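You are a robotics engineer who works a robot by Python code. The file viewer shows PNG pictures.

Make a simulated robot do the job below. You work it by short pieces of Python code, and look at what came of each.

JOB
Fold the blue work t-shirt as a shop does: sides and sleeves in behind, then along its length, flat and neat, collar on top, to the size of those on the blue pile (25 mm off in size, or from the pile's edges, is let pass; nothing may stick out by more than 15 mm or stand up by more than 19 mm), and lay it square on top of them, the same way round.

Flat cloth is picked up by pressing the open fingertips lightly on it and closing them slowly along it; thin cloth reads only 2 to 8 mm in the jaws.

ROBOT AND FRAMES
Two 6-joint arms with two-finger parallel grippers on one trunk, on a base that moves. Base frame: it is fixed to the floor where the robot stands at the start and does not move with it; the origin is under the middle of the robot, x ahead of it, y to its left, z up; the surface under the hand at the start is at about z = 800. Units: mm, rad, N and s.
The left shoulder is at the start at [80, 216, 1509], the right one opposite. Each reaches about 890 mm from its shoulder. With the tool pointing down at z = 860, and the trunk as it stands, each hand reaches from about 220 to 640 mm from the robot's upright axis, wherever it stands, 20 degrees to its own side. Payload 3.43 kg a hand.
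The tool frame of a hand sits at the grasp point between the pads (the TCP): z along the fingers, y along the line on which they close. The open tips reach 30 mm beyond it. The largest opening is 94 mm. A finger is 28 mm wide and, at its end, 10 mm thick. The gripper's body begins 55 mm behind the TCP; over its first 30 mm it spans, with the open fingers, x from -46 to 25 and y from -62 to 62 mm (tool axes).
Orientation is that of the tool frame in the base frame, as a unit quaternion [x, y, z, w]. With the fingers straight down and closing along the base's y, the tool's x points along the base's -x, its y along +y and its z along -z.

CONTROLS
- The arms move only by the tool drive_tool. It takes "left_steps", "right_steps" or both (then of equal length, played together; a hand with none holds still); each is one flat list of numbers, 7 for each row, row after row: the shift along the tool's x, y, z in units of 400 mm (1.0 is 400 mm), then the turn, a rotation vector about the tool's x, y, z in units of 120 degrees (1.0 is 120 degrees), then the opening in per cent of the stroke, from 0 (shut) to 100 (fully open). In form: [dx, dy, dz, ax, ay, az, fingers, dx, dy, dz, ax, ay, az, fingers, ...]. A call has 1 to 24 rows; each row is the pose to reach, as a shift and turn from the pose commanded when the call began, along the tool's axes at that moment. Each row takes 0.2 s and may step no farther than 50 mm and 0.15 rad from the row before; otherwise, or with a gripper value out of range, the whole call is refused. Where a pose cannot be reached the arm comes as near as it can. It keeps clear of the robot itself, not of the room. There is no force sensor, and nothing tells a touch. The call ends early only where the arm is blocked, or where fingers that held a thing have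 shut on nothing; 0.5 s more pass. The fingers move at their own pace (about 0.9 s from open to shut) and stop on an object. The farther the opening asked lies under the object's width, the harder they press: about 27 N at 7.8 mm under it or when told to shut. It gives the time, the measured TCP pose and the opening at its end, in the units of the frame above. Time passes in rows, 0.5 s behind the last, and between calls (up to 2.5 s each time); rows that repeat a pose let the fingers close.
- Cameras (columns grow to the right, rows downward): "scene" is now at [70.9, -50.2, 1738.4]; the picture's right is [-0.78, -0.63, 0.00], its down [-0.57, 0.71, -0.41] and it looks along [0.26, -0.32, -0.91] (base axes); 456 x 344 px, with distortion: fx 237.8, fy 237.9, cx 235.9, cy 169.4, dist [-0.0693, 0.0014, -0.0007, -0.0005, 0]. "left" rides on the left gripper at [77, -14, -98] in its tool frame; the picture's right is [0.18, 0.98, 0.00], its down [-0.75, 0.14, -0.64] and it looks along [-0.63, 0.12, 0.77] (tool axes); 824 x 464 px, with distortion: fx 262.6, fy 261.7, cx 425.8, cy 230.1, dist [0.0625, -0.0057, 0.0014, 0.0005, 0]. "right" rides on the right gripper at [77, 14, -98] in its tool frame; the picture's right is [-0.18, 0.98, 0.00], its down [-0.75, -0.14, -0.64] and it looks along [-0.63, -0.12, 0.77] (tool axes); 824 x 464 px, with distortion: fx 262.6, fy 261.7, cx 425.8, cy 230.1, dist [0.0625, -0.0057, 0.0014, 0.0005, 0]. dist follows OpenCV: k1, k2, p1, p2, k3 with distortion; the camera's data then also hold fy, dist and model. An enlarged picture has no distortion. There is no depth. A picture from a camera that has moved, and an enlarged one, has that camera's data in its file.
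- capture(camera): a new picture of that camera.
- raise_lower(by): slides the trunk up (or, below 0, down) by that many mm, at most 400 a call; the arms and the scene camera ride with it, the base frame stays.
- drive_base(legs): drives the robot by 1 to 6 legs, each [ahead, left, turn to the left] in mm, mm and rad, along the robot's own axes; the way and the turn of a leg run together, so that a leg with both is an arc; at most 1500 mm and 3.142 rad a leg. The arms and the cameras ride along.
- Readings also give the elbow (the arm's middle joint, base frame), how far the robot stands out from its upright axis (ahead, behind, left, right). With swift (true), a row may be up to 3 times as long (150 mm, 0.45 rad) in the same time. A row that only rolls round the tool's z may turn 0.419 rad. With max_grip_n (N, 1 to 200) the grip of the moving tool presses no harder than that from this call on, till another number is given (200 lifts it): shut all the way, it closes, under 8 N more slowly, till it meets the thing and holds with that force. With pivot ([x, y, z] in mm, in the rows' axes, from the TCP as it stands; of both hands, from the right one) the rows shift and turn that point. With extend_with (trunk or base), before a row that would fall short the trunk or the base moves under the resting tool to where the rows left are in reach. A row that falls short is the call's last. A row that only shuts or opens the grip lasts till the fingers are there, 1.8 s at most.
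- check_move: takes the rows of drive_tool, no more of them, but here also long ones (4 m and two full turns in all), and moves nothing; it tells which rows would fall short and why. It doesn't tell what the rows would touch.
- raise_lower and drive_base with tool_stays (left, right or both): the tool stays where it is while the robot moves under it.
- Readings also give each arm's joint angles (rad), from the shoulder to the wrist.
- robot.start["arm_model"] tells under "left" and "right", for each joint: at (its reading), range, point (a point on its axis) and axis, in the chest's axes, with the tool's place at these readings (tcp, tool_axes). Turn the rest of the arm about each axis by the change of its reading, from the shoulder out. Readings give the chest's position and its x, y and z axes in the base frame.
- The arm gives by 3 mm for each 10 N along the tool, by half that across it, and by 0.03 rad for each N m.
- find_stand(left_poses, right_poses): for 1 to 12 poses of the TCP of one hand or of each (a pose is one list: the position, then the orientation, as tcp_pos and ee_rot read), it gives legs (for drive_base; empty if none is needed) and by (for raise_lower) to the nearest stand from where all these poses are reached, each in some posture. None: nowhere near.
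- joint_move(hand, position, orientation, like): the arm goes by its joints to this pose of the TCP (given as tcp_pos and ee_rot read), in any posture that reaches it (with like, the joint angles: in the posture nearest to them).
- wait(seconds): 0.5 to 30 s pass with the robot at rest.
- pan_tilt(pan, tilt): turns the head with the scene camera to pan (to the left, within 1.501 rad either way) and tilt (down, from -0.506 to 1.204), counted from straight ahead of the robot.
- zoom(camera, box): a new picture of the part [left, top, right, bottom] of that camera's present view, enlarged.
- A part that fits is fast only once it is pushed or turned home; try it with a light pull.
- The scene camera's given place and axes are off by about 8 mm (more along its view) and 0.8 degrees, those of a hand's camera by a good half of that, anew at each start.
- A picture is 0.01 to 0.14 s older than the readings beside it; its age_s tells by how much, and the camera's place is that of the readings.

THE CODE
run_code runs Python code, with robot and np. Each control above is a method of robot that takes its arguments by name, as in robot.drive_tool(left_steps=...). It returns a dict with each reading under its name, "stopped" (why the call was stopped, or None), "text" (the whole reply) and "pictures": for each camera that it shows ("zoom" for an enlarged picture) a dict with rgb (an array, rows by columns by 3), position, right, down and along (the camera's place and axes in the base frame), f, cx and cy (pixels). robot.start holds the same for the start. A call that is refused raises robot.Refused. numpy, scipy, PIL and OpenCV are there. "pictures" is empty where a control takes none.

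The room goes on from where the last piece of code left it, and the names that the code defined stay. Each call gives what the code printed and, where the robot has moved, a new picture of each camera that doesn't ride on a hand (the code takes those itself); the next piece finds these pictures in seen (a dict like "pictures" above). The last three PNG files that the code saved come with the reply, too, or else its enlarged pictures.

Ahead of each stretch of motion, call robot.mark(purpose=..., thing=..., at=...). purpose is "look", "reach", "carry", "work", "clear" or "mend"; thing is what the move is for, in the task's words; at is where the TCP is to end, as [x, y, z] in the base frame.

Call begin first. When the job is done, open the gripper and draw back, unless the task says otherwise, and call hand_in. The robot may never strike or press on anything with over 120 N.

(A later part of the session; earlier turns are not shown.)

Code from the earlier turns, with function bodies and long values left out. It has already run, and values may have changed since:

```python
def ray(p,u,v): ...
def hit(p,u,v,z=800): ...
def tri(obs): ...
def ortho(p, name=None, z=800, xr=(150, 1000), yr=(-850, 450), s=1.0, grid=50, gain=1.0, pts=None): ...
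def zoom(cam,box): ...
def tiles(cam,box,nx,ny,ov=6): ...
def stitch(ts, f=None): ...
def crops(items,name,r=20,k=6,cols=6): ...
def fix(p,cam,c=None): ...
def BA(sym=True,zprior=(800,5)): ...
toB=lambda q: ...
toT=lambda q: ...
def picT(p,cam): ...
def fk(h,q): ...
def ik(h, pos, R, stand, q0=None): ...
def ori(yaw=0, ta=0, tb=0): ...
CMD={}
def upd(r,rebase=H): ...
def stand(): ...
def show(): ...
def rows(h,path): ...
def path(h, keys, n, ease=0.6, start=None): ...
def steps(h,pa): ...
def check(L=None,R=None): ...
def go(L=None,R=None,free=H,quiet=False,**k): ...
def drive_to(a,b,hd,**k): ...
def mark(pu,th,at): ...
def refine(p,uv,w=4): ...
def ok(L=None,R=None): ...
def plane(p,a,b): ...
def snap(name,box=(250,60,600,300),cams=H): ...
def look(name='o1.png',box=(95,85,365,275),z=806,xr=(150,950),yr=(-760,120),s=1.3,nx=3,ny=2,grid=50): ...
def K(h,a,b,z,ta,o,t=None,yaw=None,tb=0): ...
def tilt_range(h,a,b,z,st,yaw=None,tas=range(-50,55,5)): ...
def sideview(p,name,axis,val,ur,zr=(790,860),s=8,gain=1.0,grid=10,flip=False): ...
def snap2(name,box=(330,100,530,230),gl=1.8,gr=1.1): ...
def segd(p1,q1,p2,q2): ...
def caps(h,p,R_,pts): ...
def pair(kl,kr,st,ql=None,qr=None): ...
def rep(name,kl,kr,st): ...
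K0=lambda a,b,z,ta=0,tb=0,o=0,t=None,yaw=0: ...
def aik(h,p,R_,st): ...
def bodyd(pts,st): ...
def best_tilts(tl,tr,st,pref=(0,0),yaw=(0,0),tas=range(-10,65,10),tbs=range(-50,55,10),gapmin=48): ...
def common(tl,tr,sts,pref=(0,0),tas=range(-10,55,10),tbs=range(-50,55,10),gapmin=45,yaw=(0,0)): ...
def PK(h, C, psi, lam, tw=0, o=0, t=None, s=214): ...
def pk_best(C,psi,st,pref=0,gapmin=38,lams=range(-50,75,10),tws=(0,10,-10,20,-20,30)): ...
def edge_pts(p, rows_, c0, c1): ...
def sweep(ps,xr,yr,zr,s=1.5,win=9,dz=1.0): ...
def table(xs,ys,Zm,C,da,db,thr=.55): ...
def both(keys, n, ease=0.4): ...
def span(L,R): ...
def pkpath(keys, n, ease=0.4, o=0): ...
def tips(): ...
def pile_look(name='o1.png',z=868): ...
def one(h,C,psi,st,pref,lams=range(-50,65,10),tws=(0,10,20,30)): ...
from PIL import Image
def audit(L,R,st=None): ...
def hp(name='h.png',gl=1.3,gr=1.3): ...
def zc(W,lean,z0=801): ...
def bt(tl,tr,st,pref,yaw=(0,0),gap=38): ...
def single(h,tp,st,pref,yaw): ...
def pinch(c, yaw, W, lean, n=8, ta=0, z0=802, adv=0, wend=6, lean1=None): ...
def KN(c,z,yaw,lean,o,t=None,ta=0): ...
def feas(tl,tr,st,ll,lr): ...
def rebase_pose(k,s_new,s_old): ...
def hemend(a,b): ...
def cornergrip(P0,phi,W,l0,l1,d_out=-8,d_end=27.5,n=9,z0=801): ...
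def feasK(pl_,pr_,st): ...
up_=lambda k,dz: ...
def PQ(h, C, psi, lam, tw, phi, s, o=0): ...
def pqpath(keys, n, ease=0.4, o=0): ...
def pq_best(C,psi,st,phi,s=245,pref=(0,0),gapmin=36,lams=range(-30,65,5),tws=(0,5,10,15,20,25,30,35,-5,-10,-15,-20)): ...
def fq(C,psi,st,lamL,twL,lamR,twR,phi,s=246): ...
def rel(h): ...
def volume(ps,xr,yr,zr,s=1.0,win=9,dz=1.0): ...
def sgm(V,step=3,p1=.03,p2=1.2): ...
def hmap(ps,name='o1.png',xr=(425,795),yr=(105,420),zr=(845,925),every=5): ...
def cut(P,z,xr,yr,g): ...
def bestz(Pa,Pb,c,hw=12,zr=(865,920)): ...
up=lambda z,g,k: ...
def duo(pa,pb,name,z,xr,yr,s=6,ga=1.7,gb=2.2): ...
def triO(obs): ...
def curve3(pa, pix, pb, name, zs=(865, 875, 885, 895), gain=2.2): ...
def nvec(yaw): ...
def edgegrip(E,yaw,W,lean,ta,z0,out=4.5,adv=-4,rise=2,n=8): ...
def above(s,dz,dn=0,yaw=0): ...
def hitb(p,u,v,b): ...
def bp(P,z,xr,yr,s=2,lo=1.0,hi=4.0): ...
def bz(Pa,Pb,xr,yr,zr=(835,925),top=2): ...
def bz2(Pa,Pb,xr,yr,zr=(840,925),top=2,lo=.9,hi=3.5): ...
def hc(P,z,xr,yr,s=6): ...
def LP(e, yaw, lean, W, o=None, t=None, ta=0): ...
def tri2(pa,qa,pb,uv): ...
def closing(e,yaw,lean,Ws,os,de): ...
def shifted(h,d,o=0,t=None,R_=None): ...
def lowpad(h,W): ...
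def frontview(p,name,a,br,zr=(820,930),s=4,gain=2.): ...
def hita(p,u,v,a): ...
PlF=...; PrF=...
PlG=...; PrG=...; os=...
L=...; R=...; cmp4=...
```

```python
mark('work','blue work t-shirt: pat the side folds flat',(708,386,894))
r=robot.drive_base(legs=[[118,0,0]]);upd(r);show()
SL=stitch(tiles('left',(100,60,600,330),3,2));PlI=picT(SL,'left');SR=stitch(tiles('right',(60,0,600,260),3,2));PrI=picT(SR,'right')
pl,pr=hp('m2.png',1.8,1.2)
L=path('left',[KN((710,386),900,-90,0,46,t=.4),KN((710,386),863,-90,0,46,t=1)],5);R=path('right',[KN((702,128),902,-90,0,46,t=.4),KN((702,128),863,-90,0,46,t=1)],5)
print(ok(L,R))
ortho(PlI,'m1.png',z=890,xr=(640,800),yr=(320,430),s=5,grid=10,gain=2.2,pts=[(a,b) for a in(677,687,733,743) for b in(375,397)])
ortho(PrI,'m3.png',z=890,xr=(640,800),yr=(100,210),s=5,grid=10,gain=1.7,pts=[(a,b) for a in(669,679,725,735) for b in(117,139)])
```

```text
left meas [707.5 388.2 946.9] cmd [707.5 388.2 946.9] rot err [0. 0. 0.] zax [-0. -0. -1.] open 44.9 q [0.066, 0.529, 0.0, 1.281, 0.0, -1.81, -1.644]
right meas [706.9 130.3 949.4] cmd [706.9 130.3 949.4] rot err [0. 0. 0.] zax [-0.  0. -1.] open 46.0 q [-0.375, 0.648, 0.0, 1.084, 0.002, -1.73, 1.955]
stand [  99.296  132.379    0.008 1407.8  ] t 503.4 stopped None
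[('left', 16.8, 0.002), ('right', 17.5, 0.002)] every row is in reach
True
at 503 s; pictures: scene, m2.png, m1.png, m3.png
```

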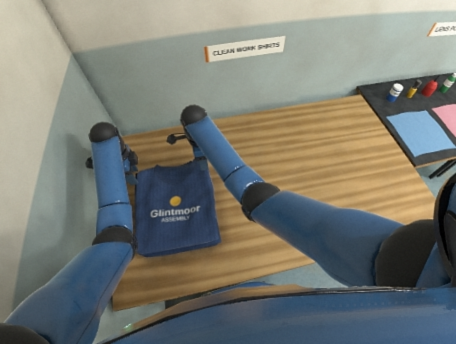

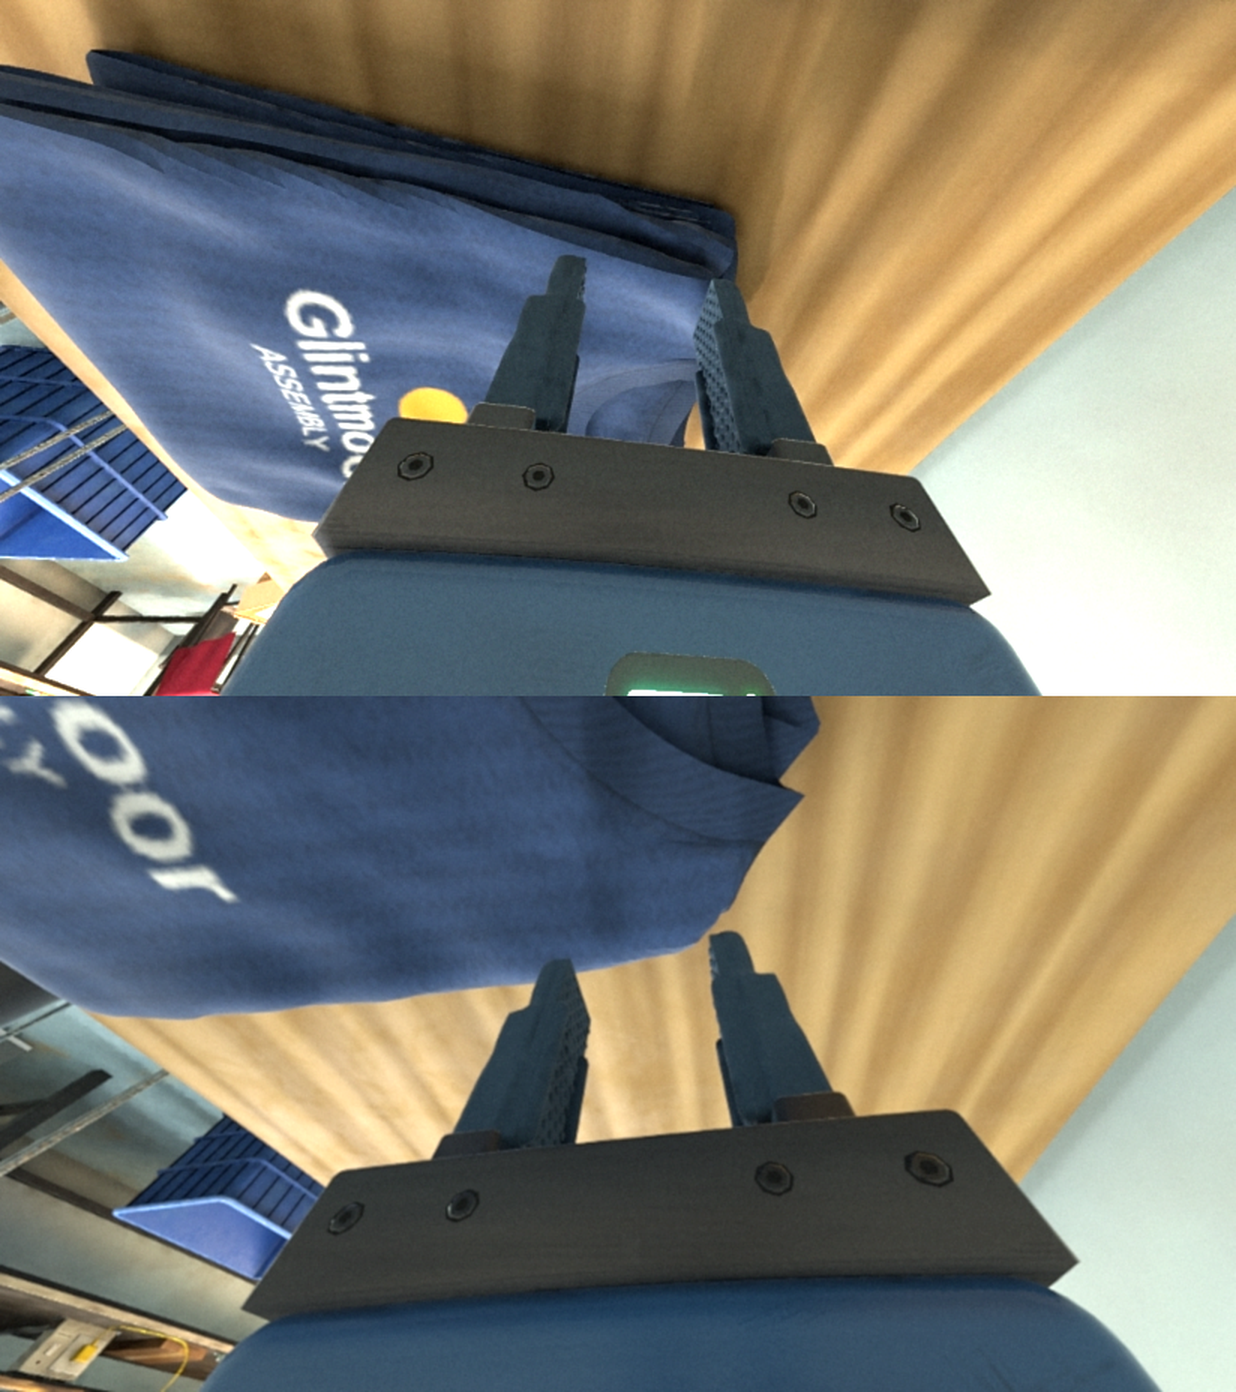

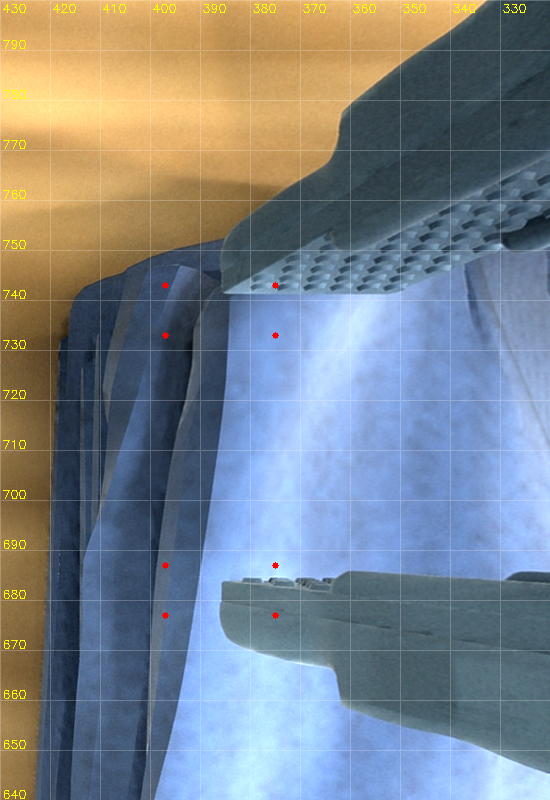

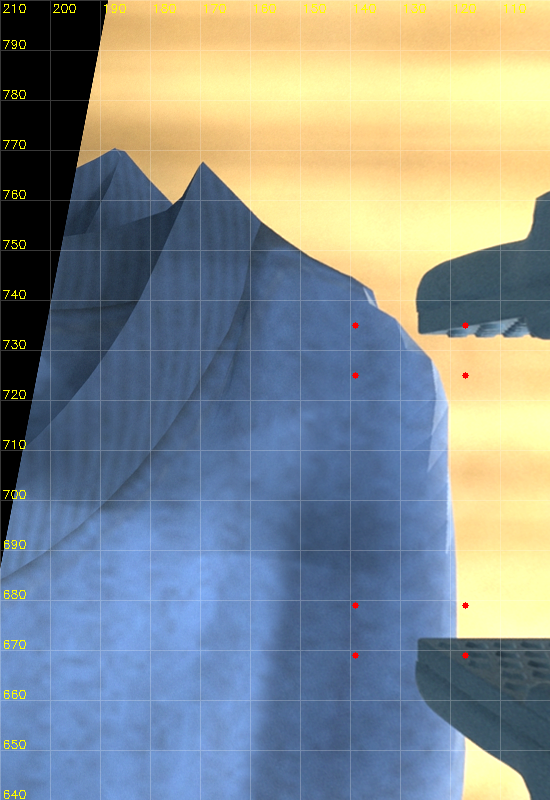

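```python
L=path('left',[KN((707,389),900,-90,0,46,t=.4),KN((707,389),862.5,-90,0,46,t=1)],5);R=path('right',[KN((696,127),902,-90,0,46,t=.4),KN((696,127),862.5,-90,0,46,t=1)],5)
if ok(L,R):
    go(L,R,free=())
    z0s=snap2('m3.png',box=(320,90,560,240),gl=2.3,gr=1.8)
    L=path('left',[KN((707,389),895,-90,0,46,t=.4),KN((690,385),935,-90,4,46,t=1)],6);R=path('right',[KN((696,127),897,-90,0,46,t=.4),KN((680,130),935,-90,4,46,t=1)],6)
    if ok(L,R):
        go(L,R)
        SL=stitch(tiles('left',(60,30,620,330),4,2));PlJ=picT(SL,'left');SR=stitch(tiles('right',(40,0,620,260),4,2));PrJ=picT(SR,'right')
        cmp4(PlI,PlJ,PrI,PrJ,'m1.png')
        S=stitch(tiles('scene',(110,135,240,275),3,3)); PsJ=picT(S,'scene'); ortho(PsJ,'m2.png',z=880,xr=(380,850),yr=(90,450),s=2.2,grid=25,gain=1.4)
```

```text
[('left', 16.9, 0.002), ('right', 17.7, 0.002)] every row is in reach
left meas [705.6 388.5 897.9] cmd [707.  389.  892.5] rot err [ 0.    -0.003  0.001] zax [ 0.  0. -1.] open 44.9 q [0.068, 0.524, 0.0, 1.129, 0.0, -1.649, -1.646]
right meas [694.  127.  896.6] cmd [696.  127.  892.5] rot err [ 0.003 -0.003  0.001] zax [ 0.  0. -1.] open 45.8 q [-0.377, 0.614, 0.0, 0.969, 0.003, -1.583, 1.955]
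stand [  94.638  131.746    0.008 1408.1  ] t 504.7 stopped None
[('left', 18.8, 0.029), ('right', 19.1, 0.029)] every row is in reach
left meas [686.4 385.1 965.5] cmd [687.9 385.  964.9] rot err [0.004 0.001 0.002] zax [ 0.07  0.   -1.  ] open 44.9 q [0.063, 0.436, 0.0, 1.489, 0.002, -1.854, -1.642]
right meas [677.  129.8 965.4] cmd [677.9 130.  964.9] rot err [-0.002  0.003  0.002] zax [ 0.07 -0.   -1.  ] open 46.0 q [-0.407, 0.525, 0.0, 1.34, -0.03, -1.805, 1.976]
stand [  97.882  132.358    0.008 1407.8  ] t 506.8 stopped None
at 507 s; pictures: scene, m3.png, m1.png, m2.png
```

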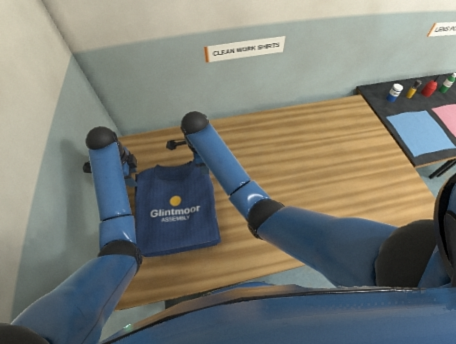

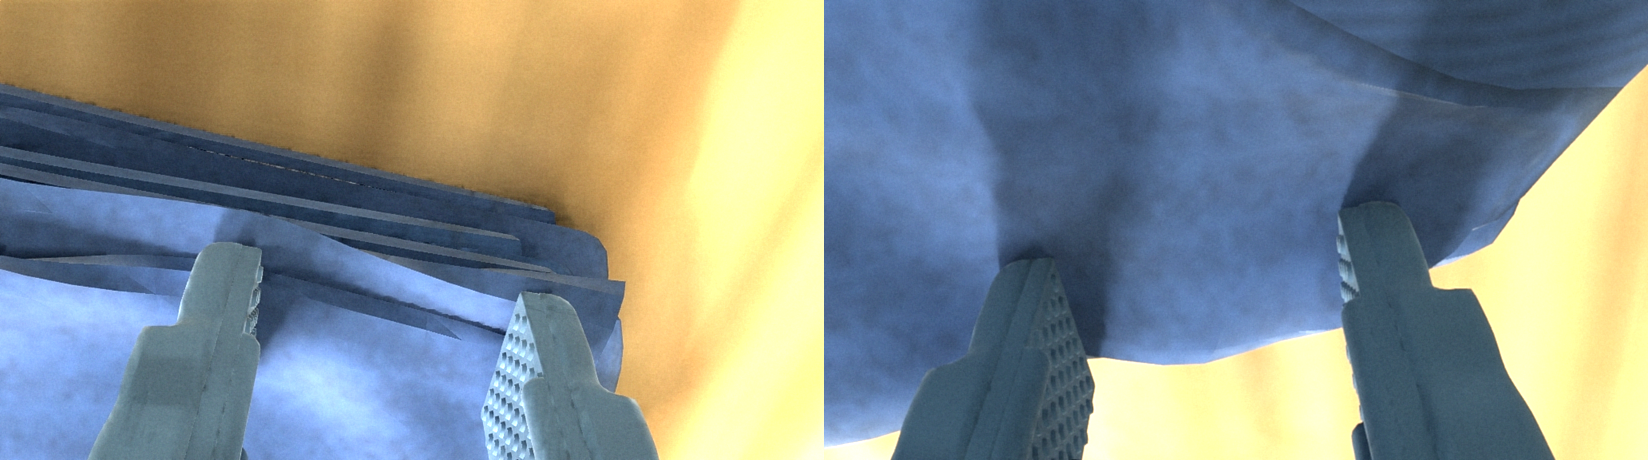

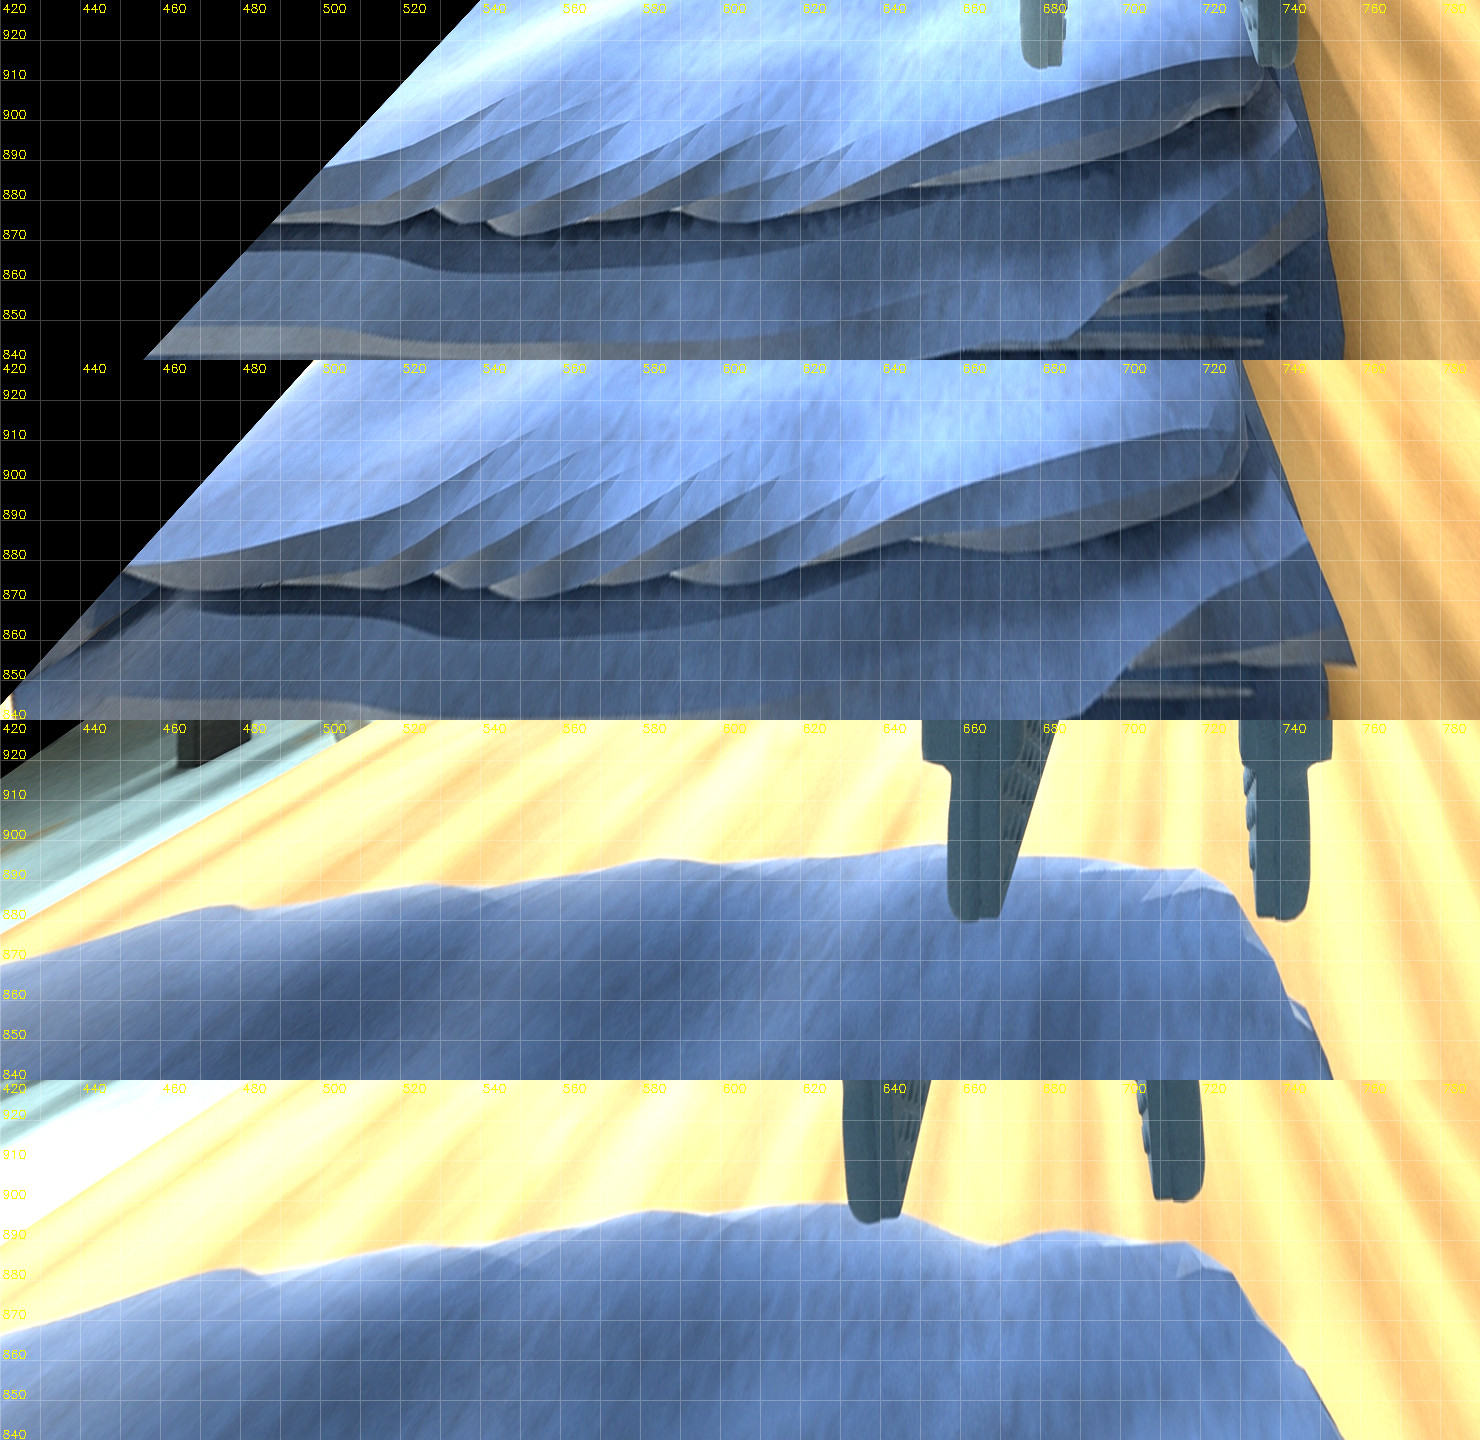

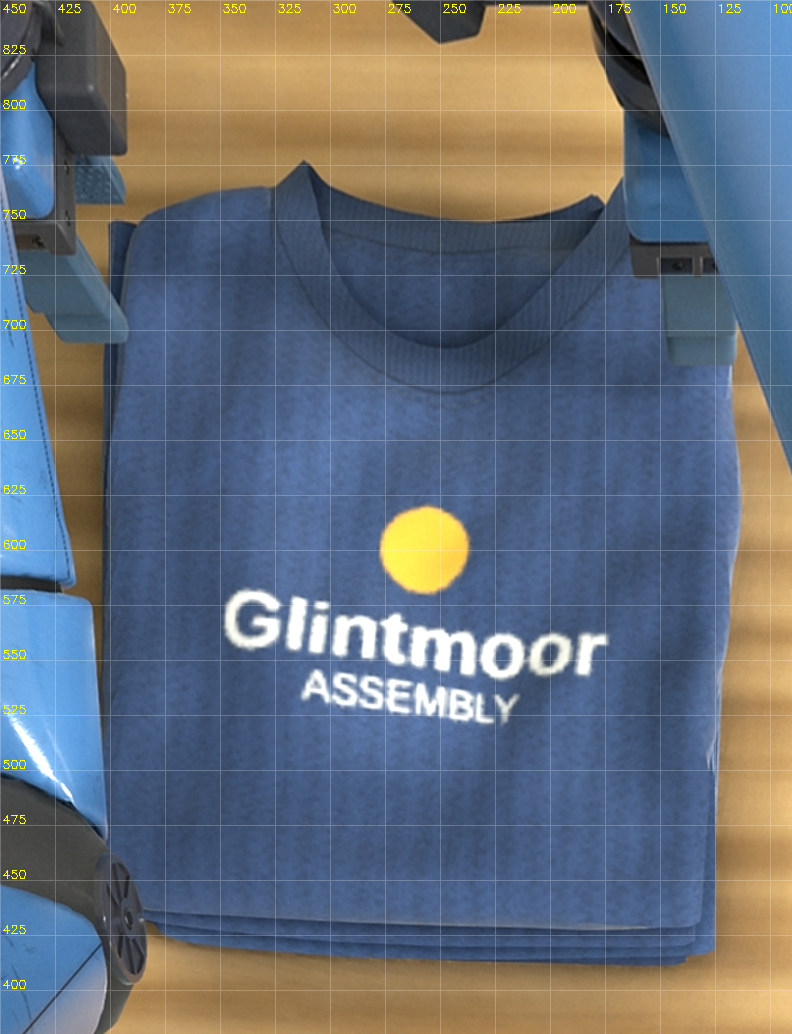

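```python
SL=stitch(tiles('left',(0,30,560,400),4,3));PlJ=picT(SL,'left');SR=stitch(tiles('right',(0,0,560,300),4,3));PrJ=picT(SR,'right')
print(PlJ['position'],PrJ['position'])
x3,y3,Z,Cf=hmap([PsJ,PlJ,PrJ],'m1.png',xr=(425,795),yr=(110,415),zr=(855,915))
```

```text
[ 665.33561486  465.08807341 1067.18193823] [ 683.72865849  202.13540882 1063.74513187]
      409  394  379  364  349  334  319  304  289  274  259  244  229  214  199  184  169  154  139  124
 789   11   44   35   49   35   48   38    .   26    .    7    .   53   21   15    3   24   39    4   37
 774    3   56   46   52   17   14   27   51   46   37   52   47   38   24   13    6   24   48    9   17
 759    4    .   29   27    .    .   28   60    .   18    4   45   35   12   15   25   31   29   28   27
 744    9   19   47   42   48   47    .   23   19   19   19   19   22    .   17   37   41   52   10   22
 729   51   32   37   36   31   30   29   22   20   19   19   19   22   14   36   41   38   23   30   31
 714   43   31   37   34   31   31   31   26   19   17   18   19   22   56   13   40   34   25   16   30
 699   10    8   34   32   31   33   32   26   23   22   22   24   26    7   10   39   40   24   26   30
 684    8    6   33   32   32   35   34   21   26   22   22   23   26    6   24   39   39   25    6   34
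 669   10   37   33   32   34    .   30   24   41   61   46   41    .   33   34   36   35   38   37   36
 654   12   37   34   21    .    .   30   50   41   50   41   36   48   49   34   35   37   38   38   40
 639   13   35   34   33   35    .   31   34   28    .   31   21   40   31   34   34   36   38   38   39
 624   12   33   34   33   34   34   31   37    .   47   39   29   41   44   42   36   36   38   39   53
 609   10   37   36   34   36   35   32   27   27   27   58   49   41   44   36   42   34   37   39   53
 594   11   38   38   35   37   38   33   28   28   28    .   31   33   49   49   37   36   37   39   61
 579   14   38   46   34   37   39   36   33   31   31   29   30   26   42   38   43   44   39   39   17
 564   14   38   49   34   38   40   39   36   36   34   32   30    .   13   39   41   44   37   36   56
 549   14    .   38   35   35   40   41   39   38   37   34   31   22   38   39   43   43   40   50   39
 534   13   28   39   24   35   39   41   40   38   37   36   33   32   34   41   43   47   41   51   39
 519   10   32   33   32   35   38   39   38   37   36   34   33   33   34   40   45   46   42   48   38
 504    7    6   35   33   34   35   36   35   33   32   31   32   34   46   40   45   45   42   47   45
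 489   12   29   36   38   36   36   34   33   31   31   31   32   35   38   39   38   45    8   42   38
 474    .   27   37   26   40   39   37   34   32   31   31   33   36   39   39   39   43    7   15   35
 459    8   14    8   12   16   40   39   37   36   34   33   34   37   39   31   39   41   36   37   31
 444    .    8    8    7   21    .   14   29   28   12   12   26   26   28   31   37   15    7   34   29
 429    .    .    5   10    9   30   29   29   29   29   29   29   29   30    3    3    8    9   22   15
at 507 s; pictures: m1.png
```

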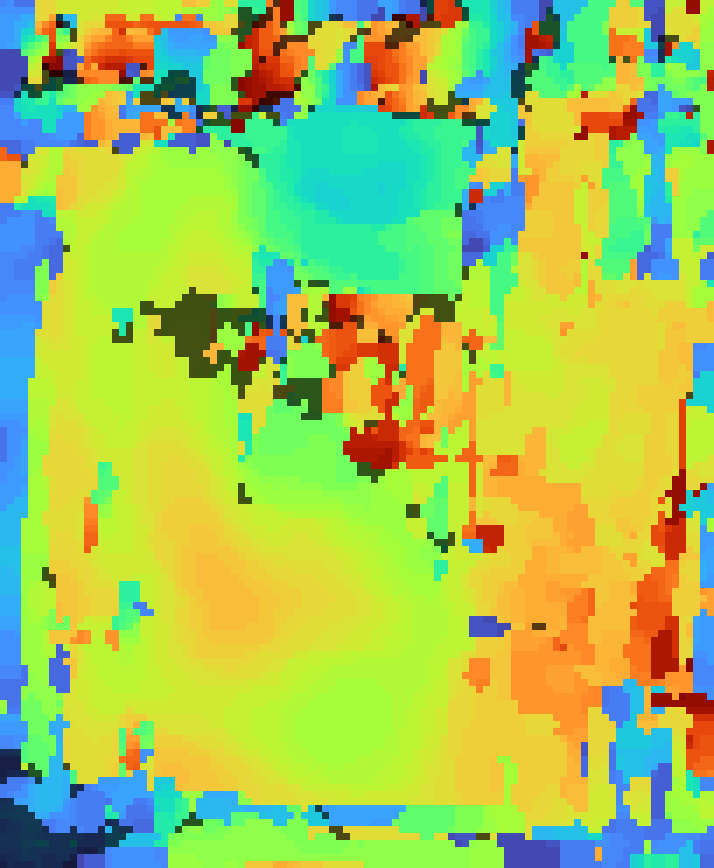

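```python
mark('work','blue work t-shirt: pat the bump over the sleeve flat',(522,174,895))
R=path('right',[KN((522,174),925,-90,3,34)],7)
print(feasK((CMD['left'][0],CMD['left'][1]),R[-1],stand()))
if ok(None,R):
    go(None,R)
    SR=stitch(tiles('right',(150,0,700,270),4,2));PrK=picT(SR,'right')
    S=stitch(tiles('scene',(110,135,240,275),3,3)); PsK=picT(S,'scene')
    x3,y3,Z,Cf=hmap([PrK,PrJ,PsJ],'m1.png',xr=(425,640),yr=(115,260),zr=(865,915),every=3)
    pl,pr=hp('m2.png',1.8,1.2)
```

```text
(0.15, 0.05, 73, 349)
[('right', 36.8, 0.003)] every row is in reach
left meas [686.5 385.1 965.6] cmd [686.4 385.1 965.5] rot err [ 0.    -0.003  0.   ] zax [ 0.07  0.   -1.  ] open 44.9 q [0.063, 0.436, 0.0, 1.489, 0.002, -1.854, -1.642]
right meas [520.2 174.1 954.9] cmd [520.4 174.  955. ] rot err [ 0.002 -0.004  0.001] zax [ 0.06  0.   -1.  ] open 34.9 q [-0.653, 0.213, 0.0, 1.785, -0.037, -1.951, 2.217]
stand [  97.585  132.312    0.008 1407.8  ] t 508.7 stopped None
      254  245  236  227  218  209  200  191  182  173  164  155  146  137  128  119
 634    .    .    .    .    .   37   36   35   35   35   33   34   36   38   39   29
 625    .    .    .    .   35   37   37   35   35   35   33   35   35   36   38   28
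 616    .    .    .    .   35   38   37   35   35   35   33   34   34   36   36   28
 607    .    .    .   41   39   38   37   36   35   35   36   33   34   36   38   36
 598    .    .    .    .   41   38   37   36   37   36   36   36   36   38   38   36
 589    .    .    .   41   42   43   38   38   37   37   38   38   38   40   38   37
 580    .    .    .   41   42   42   43   38   39   38   39   39   40   40   38   38
 571    .    .    .   42   42   41   42   40   39   39   39   39   38   40   38   38
 562    .    .   37   36   34   35   38   38   40   40   40   39   38   40   41   39
 553    .    .   39   37   34   37   38   39   41   41   40   40   40   41   41   39
 544    .    .   39   35   35   37   40   43   44   41   40   52   47   45   41   39
 535    .   40   40   35   35   37   41   43   43   42   41   43   46   46   41   40
 526    .   40   40   35   37   39   44   44   43   42   41   44   46   52   42   42
 517    .   40   40   40   40   41   46   46   42   41   41   44   47   48   44   17
 508    .   39   39   40   43   45   43   42   41   40   41   45   45   46   43   17
 499    .   38   39   40   44   43   43   41   41   41   41   42   46   46   44   17
 490    .   38   40   42   43   42   42   42   41   41   41   42   46   45   39   18
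 481    .   38   40   42   44   44   41   41   41   41   41   41   42   37   38   13
 472   37   38   40   42   44   44   44   42   42   42   41   40   16   13   34   14
 463   37   39   40   42   43   44   44   43   42   42   41   39   39   45   13   13
 454   40   40   41   42   43   44   44   43   41   40   40   39   39   17   13   13
 445   50   47   47   42   42   43   43   42   41   39   38   38   38   37   14    .
 436    .   36   37   34    .   45   45   42   40   33   33   33   33   32   25   14
 427   15   13   42   42   43   45   14   13   33   33   33   33   33   31   22   13
at 509 s; pictures: scene, m1.png, m2.png
```

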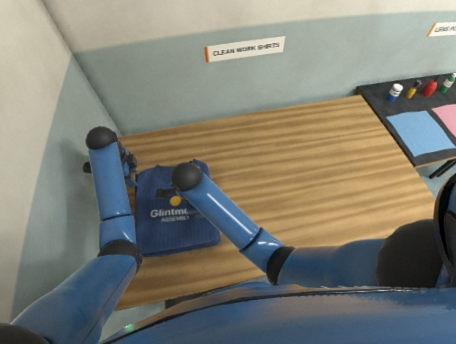

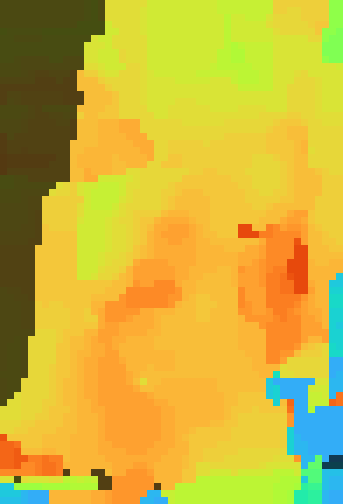

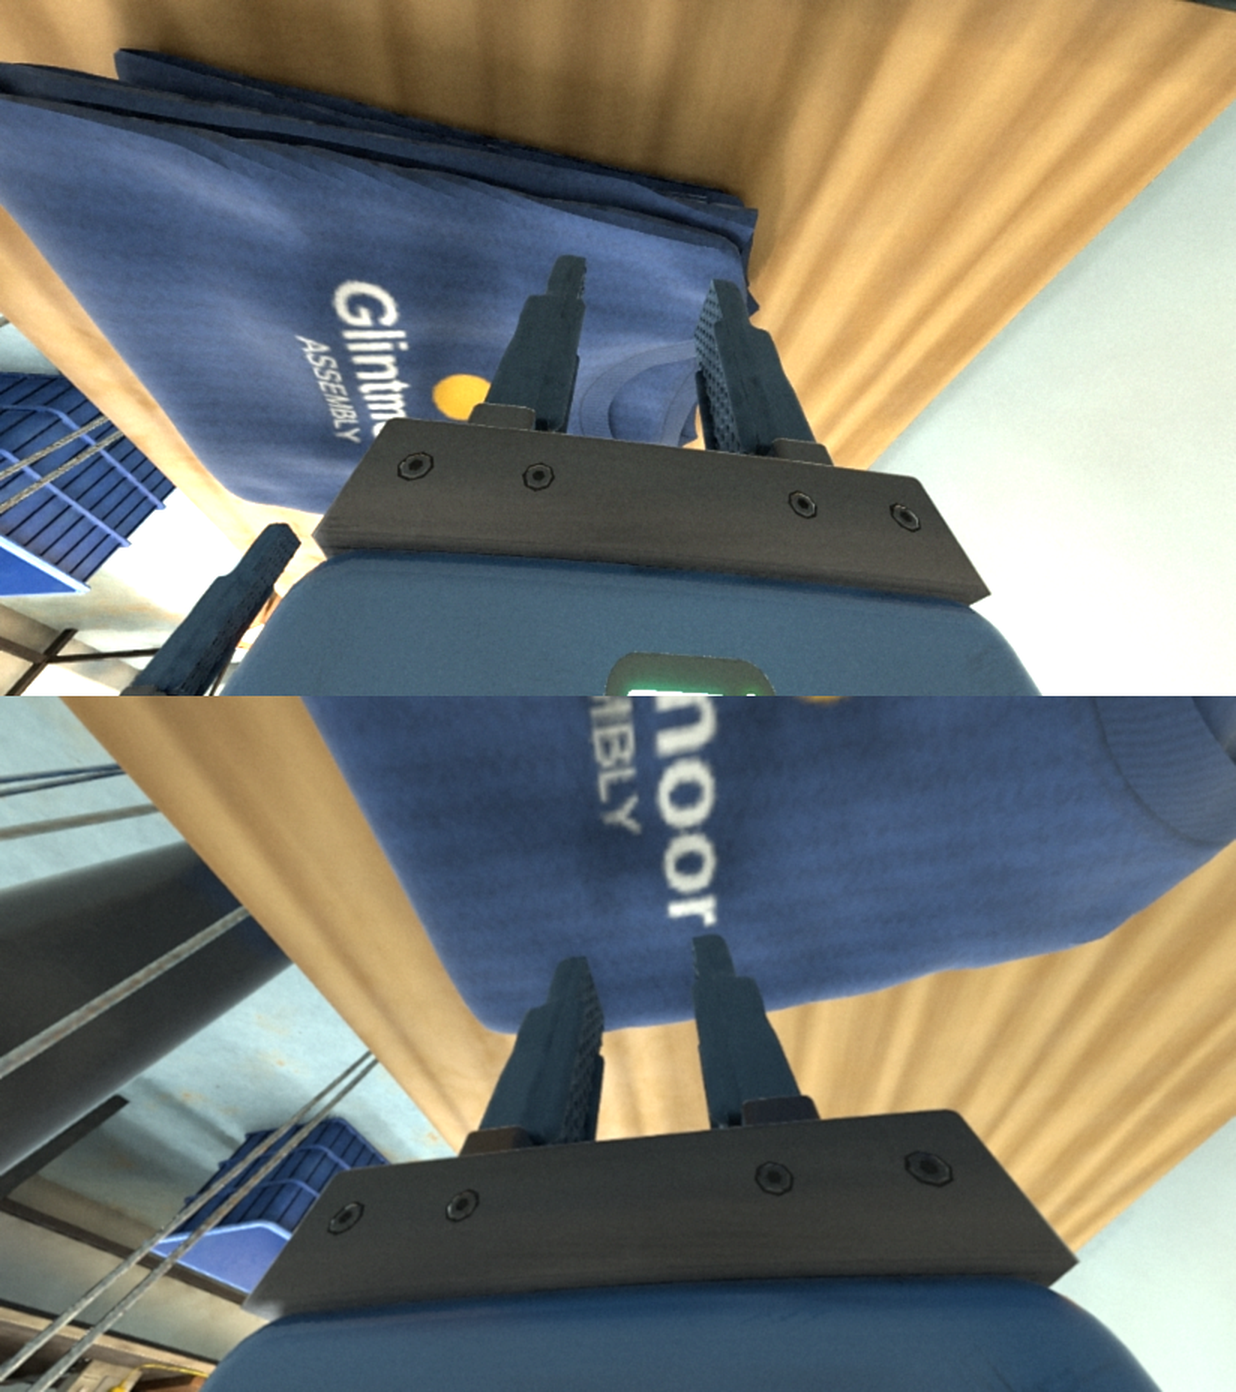

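```python
R=path('right',[KN((522,178),900,-90,0,34,t=.4),KN((522,178),865,-90,0,34,t=1)],5)
if ok(None,R):
    go(None,R,free=())
    mark('work','blue work t-shirt: pat the length fold flat',(454,196,894))
    R=path('right',[KN((521,178),897,-90,0,34,t=.22),KN((495,186),912,-90,2,34,t=.42),KN((458,195),908,-90,1,34,t=.62),KN((454,196),890,-90,0,34,t=.78),KN((454,196),863,-90,0,34,t=1)],12,ease=.3)
    if ok(None,R):
        go(None,R,free=())
        z0s=snap2('m3.png',box=(300,90,540,240),gl=2.3,gr=1.8)
```

```text
[('right', 18.7, 0.033)] every row is in reach
left meas [685.8 384.9 965.8] cmd [686.5 385.1 965.6] rot err [0. 0. 0.] zax [ 0.07  0.   -1.  ] open 44.9 q [0.063, 0.436, 0.0, 1.487, 0.002, -1.852, -1.642]
right meas [522.3 178.8 898.9] cmd [522. 178. 895.] rot err [-0.001 -0.002 -0.002] zax [ 0. -0. -1.] open 32.3 q [-0.644, 0.22, 0.0, 1.597, -0.002, -1.819, 2.224]
stand [  96.712  132.073    0.008 1407.9  ] t 510.5 stopped None
[('right', 21.8, 0.018)] every row is in reach
left meas [685.5 384.9 966. ] cmd [686.5 385.1 965.6] rot err [0. 0. 0.] zax [ 0.07  0.   -1.  ] open 44.9 q [0.063, 0.436, 0.0, 1.487, 0.002, -1.852, -1.642]
right meas [454.3 196.9 898.5] cmd [454. 196. 893.] rot err [ 0.003 -0.008 -0.002] zax [ 0.01  0.   -1.  ] open 34.2 q [-0.785, 0.108, 0.0, 1.74, -0.003, -1.843, 2.367]
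stand [  96.234  131.896    0.008 1407.8  ] t 513.8 stopped None
at 514 s; pictures: scene, m3.png
```

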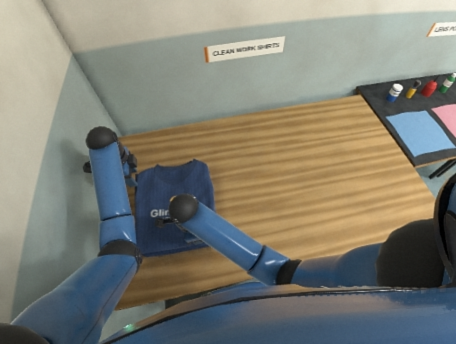

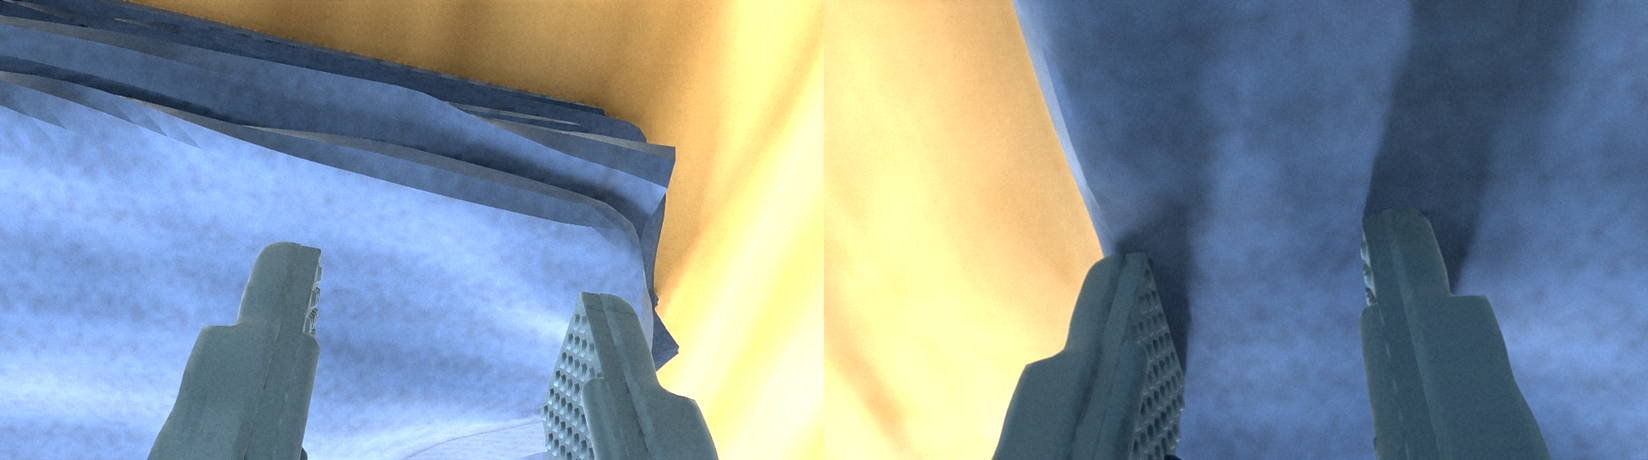

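```python
mark('clear','blue work t-shirt on the blue pile',(470,-20,1000))
R=path('right',[KN((454,196),905,-90,2,36,t=.18),KN((455,150),945,-72,12,55,t=.42),KN((462,60),968,-25,8,80,t=.72,ta=14),KN((480,-20),975,15,4,94,t=1,ta=20)],18,ease=.3)
L=path('left',[KN((670,386),965,-90,12,60,t=.35),KN((560,392),1020,-90,28,94,t=1)],18,ease=.3)
print([(float(a),float(b),c) if a is not None and b is not None else (a,b,c) for a,b,c in audit(L,R)])
print(R[-1][1].round(2),ok(L,R))
```

```text
[(0.16, 0.15, 74), (0.16, 0.12, 68), (0.15, 0.09, 62), (0.15, 0.07, 56), (0.15, 0.06, 52), (0.15, 0.06, 56), (0.15, 0.07, 70), (0.15, 0.09, 87), (0.15, 0.07, 106), (0.15, 0.06, 132), (0.15, 0.07, 162), (0.16, 0.08, 193), (0.16, 0.11, 225), (0.17, 0.14, 251), (0.17, 0.16, 267), (0.18, 0.15, 279), (0.19, 0.15, 291), (0.19, 0.15, 304)]
[('left', 13.4, 0.031), ('right', 22.5, 0.195)] every row is in reach
[[-0.91 -0.26  0.31]
 [-0.22  0.96  0.15]
 [-0.34  0.07 -0.94]] False
at 514 s; pictures: scene
```

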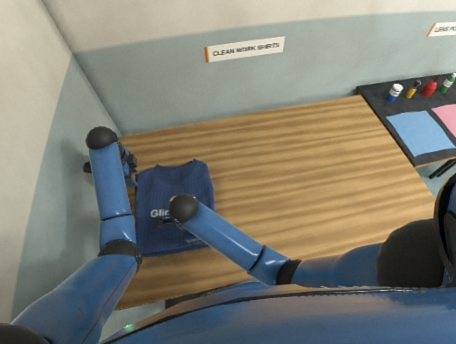

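```python
R=path('right',[KN((454,196),905,-90,2,36,t=.14),KN((455,160),942,-68,11,50,t=.32),KN((465,70),966,-20,10,78,t=.64,ta=12),KN((490,-20),975,28,6,94,t=1,ta=18)],22,ease=.12)
L=path('left',[KN((670,386),965,-90,12,60,t=.35),KN((560,392),1020,-90,28,94,t=1)],22,ease=.4)
if ok(L,R):
    go(L,R)
    pl,pr=hp('m2.png',1.8,1.3)
    S=stitch(tiles('scene',(110,135,240,275),3,3)); PsM=picT(S,'scene'); ortho(PsM,'m1.png',z=880,xr=(380,850),yr=(90,450),s=2.2,grid=25,gain=1.4)
```

```text
[('left', 11.7, 0.027), ('right', 15.5, 0.131)] every row is in reach
left meas [ 546.3  392.  1047.1] cmd [ 545.9  392.  1046.5] rot err [-0.006  0.004  0.002] zax [ 0.47 -0.   -0.88] open 94.1 q [0.152, -0.052, 0.0, 2.356, 0.08, -1.824, -1.689]
right meas [ 483.3  -26.6 1003.4] cmd [ 483.2  -27.  1003.4] rot err [ 0.    -0.001  0.002] zax [ 0.23  0.23 -0.95] open 92.0 q [-0.024, -0.166, 0.0, 2.351, 0.244, -1.934, -0.325]
stand [  97.7    132.228    0.008 1407.8  ] t 519.2 stopped None
at 519 s; pictures: scene, m2.png, m1.png
```

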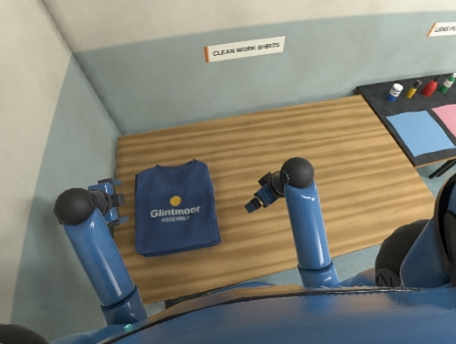

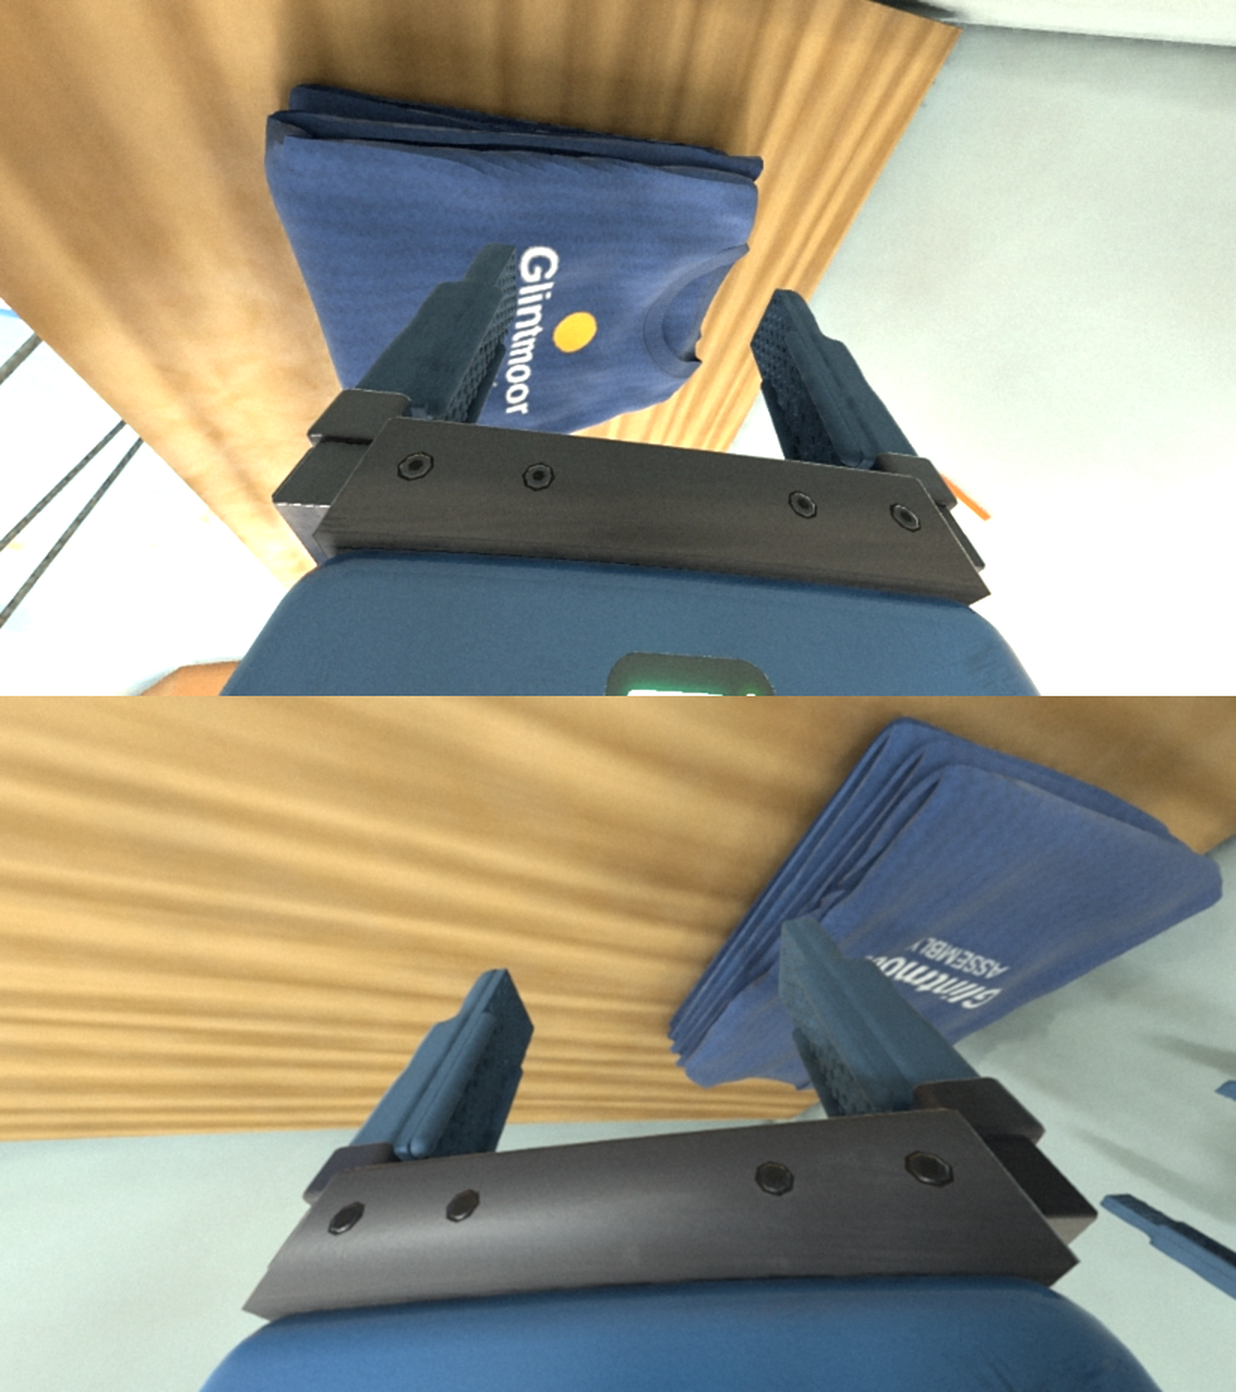

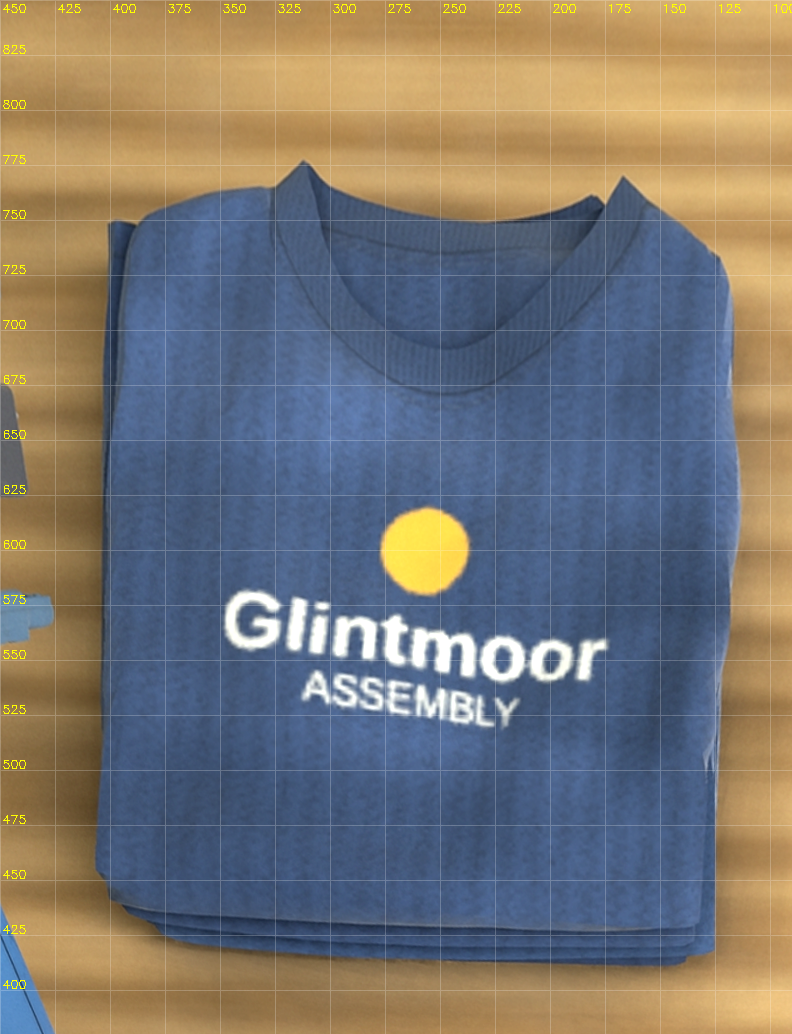

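```python
SL=stitch(tiles('left',(160,40,530,300),4,3));PlM=picT(SL,'left');SR=stitch(tiles('right',(430,0,824,280),4,3));PrM=picT(SR,'right')
print(PlM['position'],PrM['position'])
zs_=[]
for P,g,nm in((PsM,1.7,'t1.png'),(PlJ,2.2,'t2.png'),(PlM,2.2,'t3.png')): ortho(P,nm,z=870,xr=(660,800),yr=(320,430),s=4.5,grid=10,gain=g)
im=np.hstack([np.array(Image.open('t%d.png'%i)) for i in(1,2,3)]);[os.remove('t%d.png'%i) for i in(1,2,3)];Image.fromarray(im).save('m1.png')
sideview(PrM,'m2.png',1,127,(400,800),zr=(790,930),s=4,gain=1.7)
x3,y3,Z,Cf=hmap([PsM,PlM,PrM],'m3.png',xr=(425,795),yr=(110,415),zr=(858,912))
```

```text
[ 486.29255406  472.83104207 1130.79883398] [ 392.65159451  -68.23946181 1075.09683807]
      409  394  379  364  349  334  319  304  289  274  259  244  229  214  199  184  169  154  139  124
 789   49   50   51   37   40   13   39   39   38   37   36   34   35   36   34   34   35   34   34   34
 774   58   59   31   55   55   18   43   44   41   41   41   40   39   39   39   39   39   38   38   37
 759   36   38   50   44   55   59   32   22   43   42   42   40   40   39   38   39    7   21   37   29
 744   48   47   59   59   13   16   24   22    8   50   49   45   47   48   48   37    9   30   45   33
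 729   49   34   36   36   14   41   48   16   19    6    7   18    7   41   20   34   32   30   29   27
 714   59   32   18   52   32   45   42   41   28    6   33   18   24   38   36   34   33   21   30   27
 699   56   59   13   15   14   21   18   15   28    6    .   43   36   34   33   34   32   32   32   30
 684   10   30   17   15   15   19   45   21   18   16   15   43   37   34   32   32   32   23   33   31
 669   10   39   17   16   49   20   37   31   29   25   12    8   35   17   20   31   31   33   34   31
 654   12   39   17   33   18   19   36   32   15   12   11   22   13   13    7    7   30   42   34   33
 639   13   33   33   33   18   18   17   29   27   25   27   37   39   49   49   30   30   21   34   35
 624   10   37   34   34   36   21   17   51   50   25   38   38    8   58   49   41   30   30   32   36
 609   11   31   51   50   49   47   16   41   52   28   35   52   53   52   52   49   50   41   32   32
 594   10   38   35   35   37   37   22   42   46   27   24   31   21   24   21   41   50   32    6    6
 579   10   38   36   35   14   38    7   13   14   25   25   32   31   23   21   22   52   35    7    6
 564   15   38   36   34   38   39   38   35   35   13   13   12   20   53   53   53   22   34   34   16
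 549   15   14   21   35   35   40   40   38   37   37   33   30   29   30   20   12   25   38   27   13
 534   16   20   19   34   33   47   42   40   29   11   27   56   47   30   52   25   36   31   34   13
 519   15   19   18   34   34   21   52   39   45   11   59   31   30   25   35   25   35   35   15   13
 504   18   40   50   51   34   36   36   39   42   10    7   29   17    6    7   18   20   15   17   17
 489   20   40   35   51   35   35   34   33   41   11   38   28   54   53   16   17   14   14   16    9
 474   14   12   33   55   23   39   36   22   22   13   30   17    6   53   16   15   14   55   17   18
 459   12   10   33   55   41   40   39    8    7    7    7   40   40   54   52   45   35   35   15    7
 444   57   10   35   35   35   38   37   37   36   35   25   35   43   44   12   10   13   22   15    8
 429   52   51   46    6    6    6   31   30   32   36   34   35   33   33   49   39   32   53   54    8
at 519 s; pictures: m1.png, m2.png, m3.png
```

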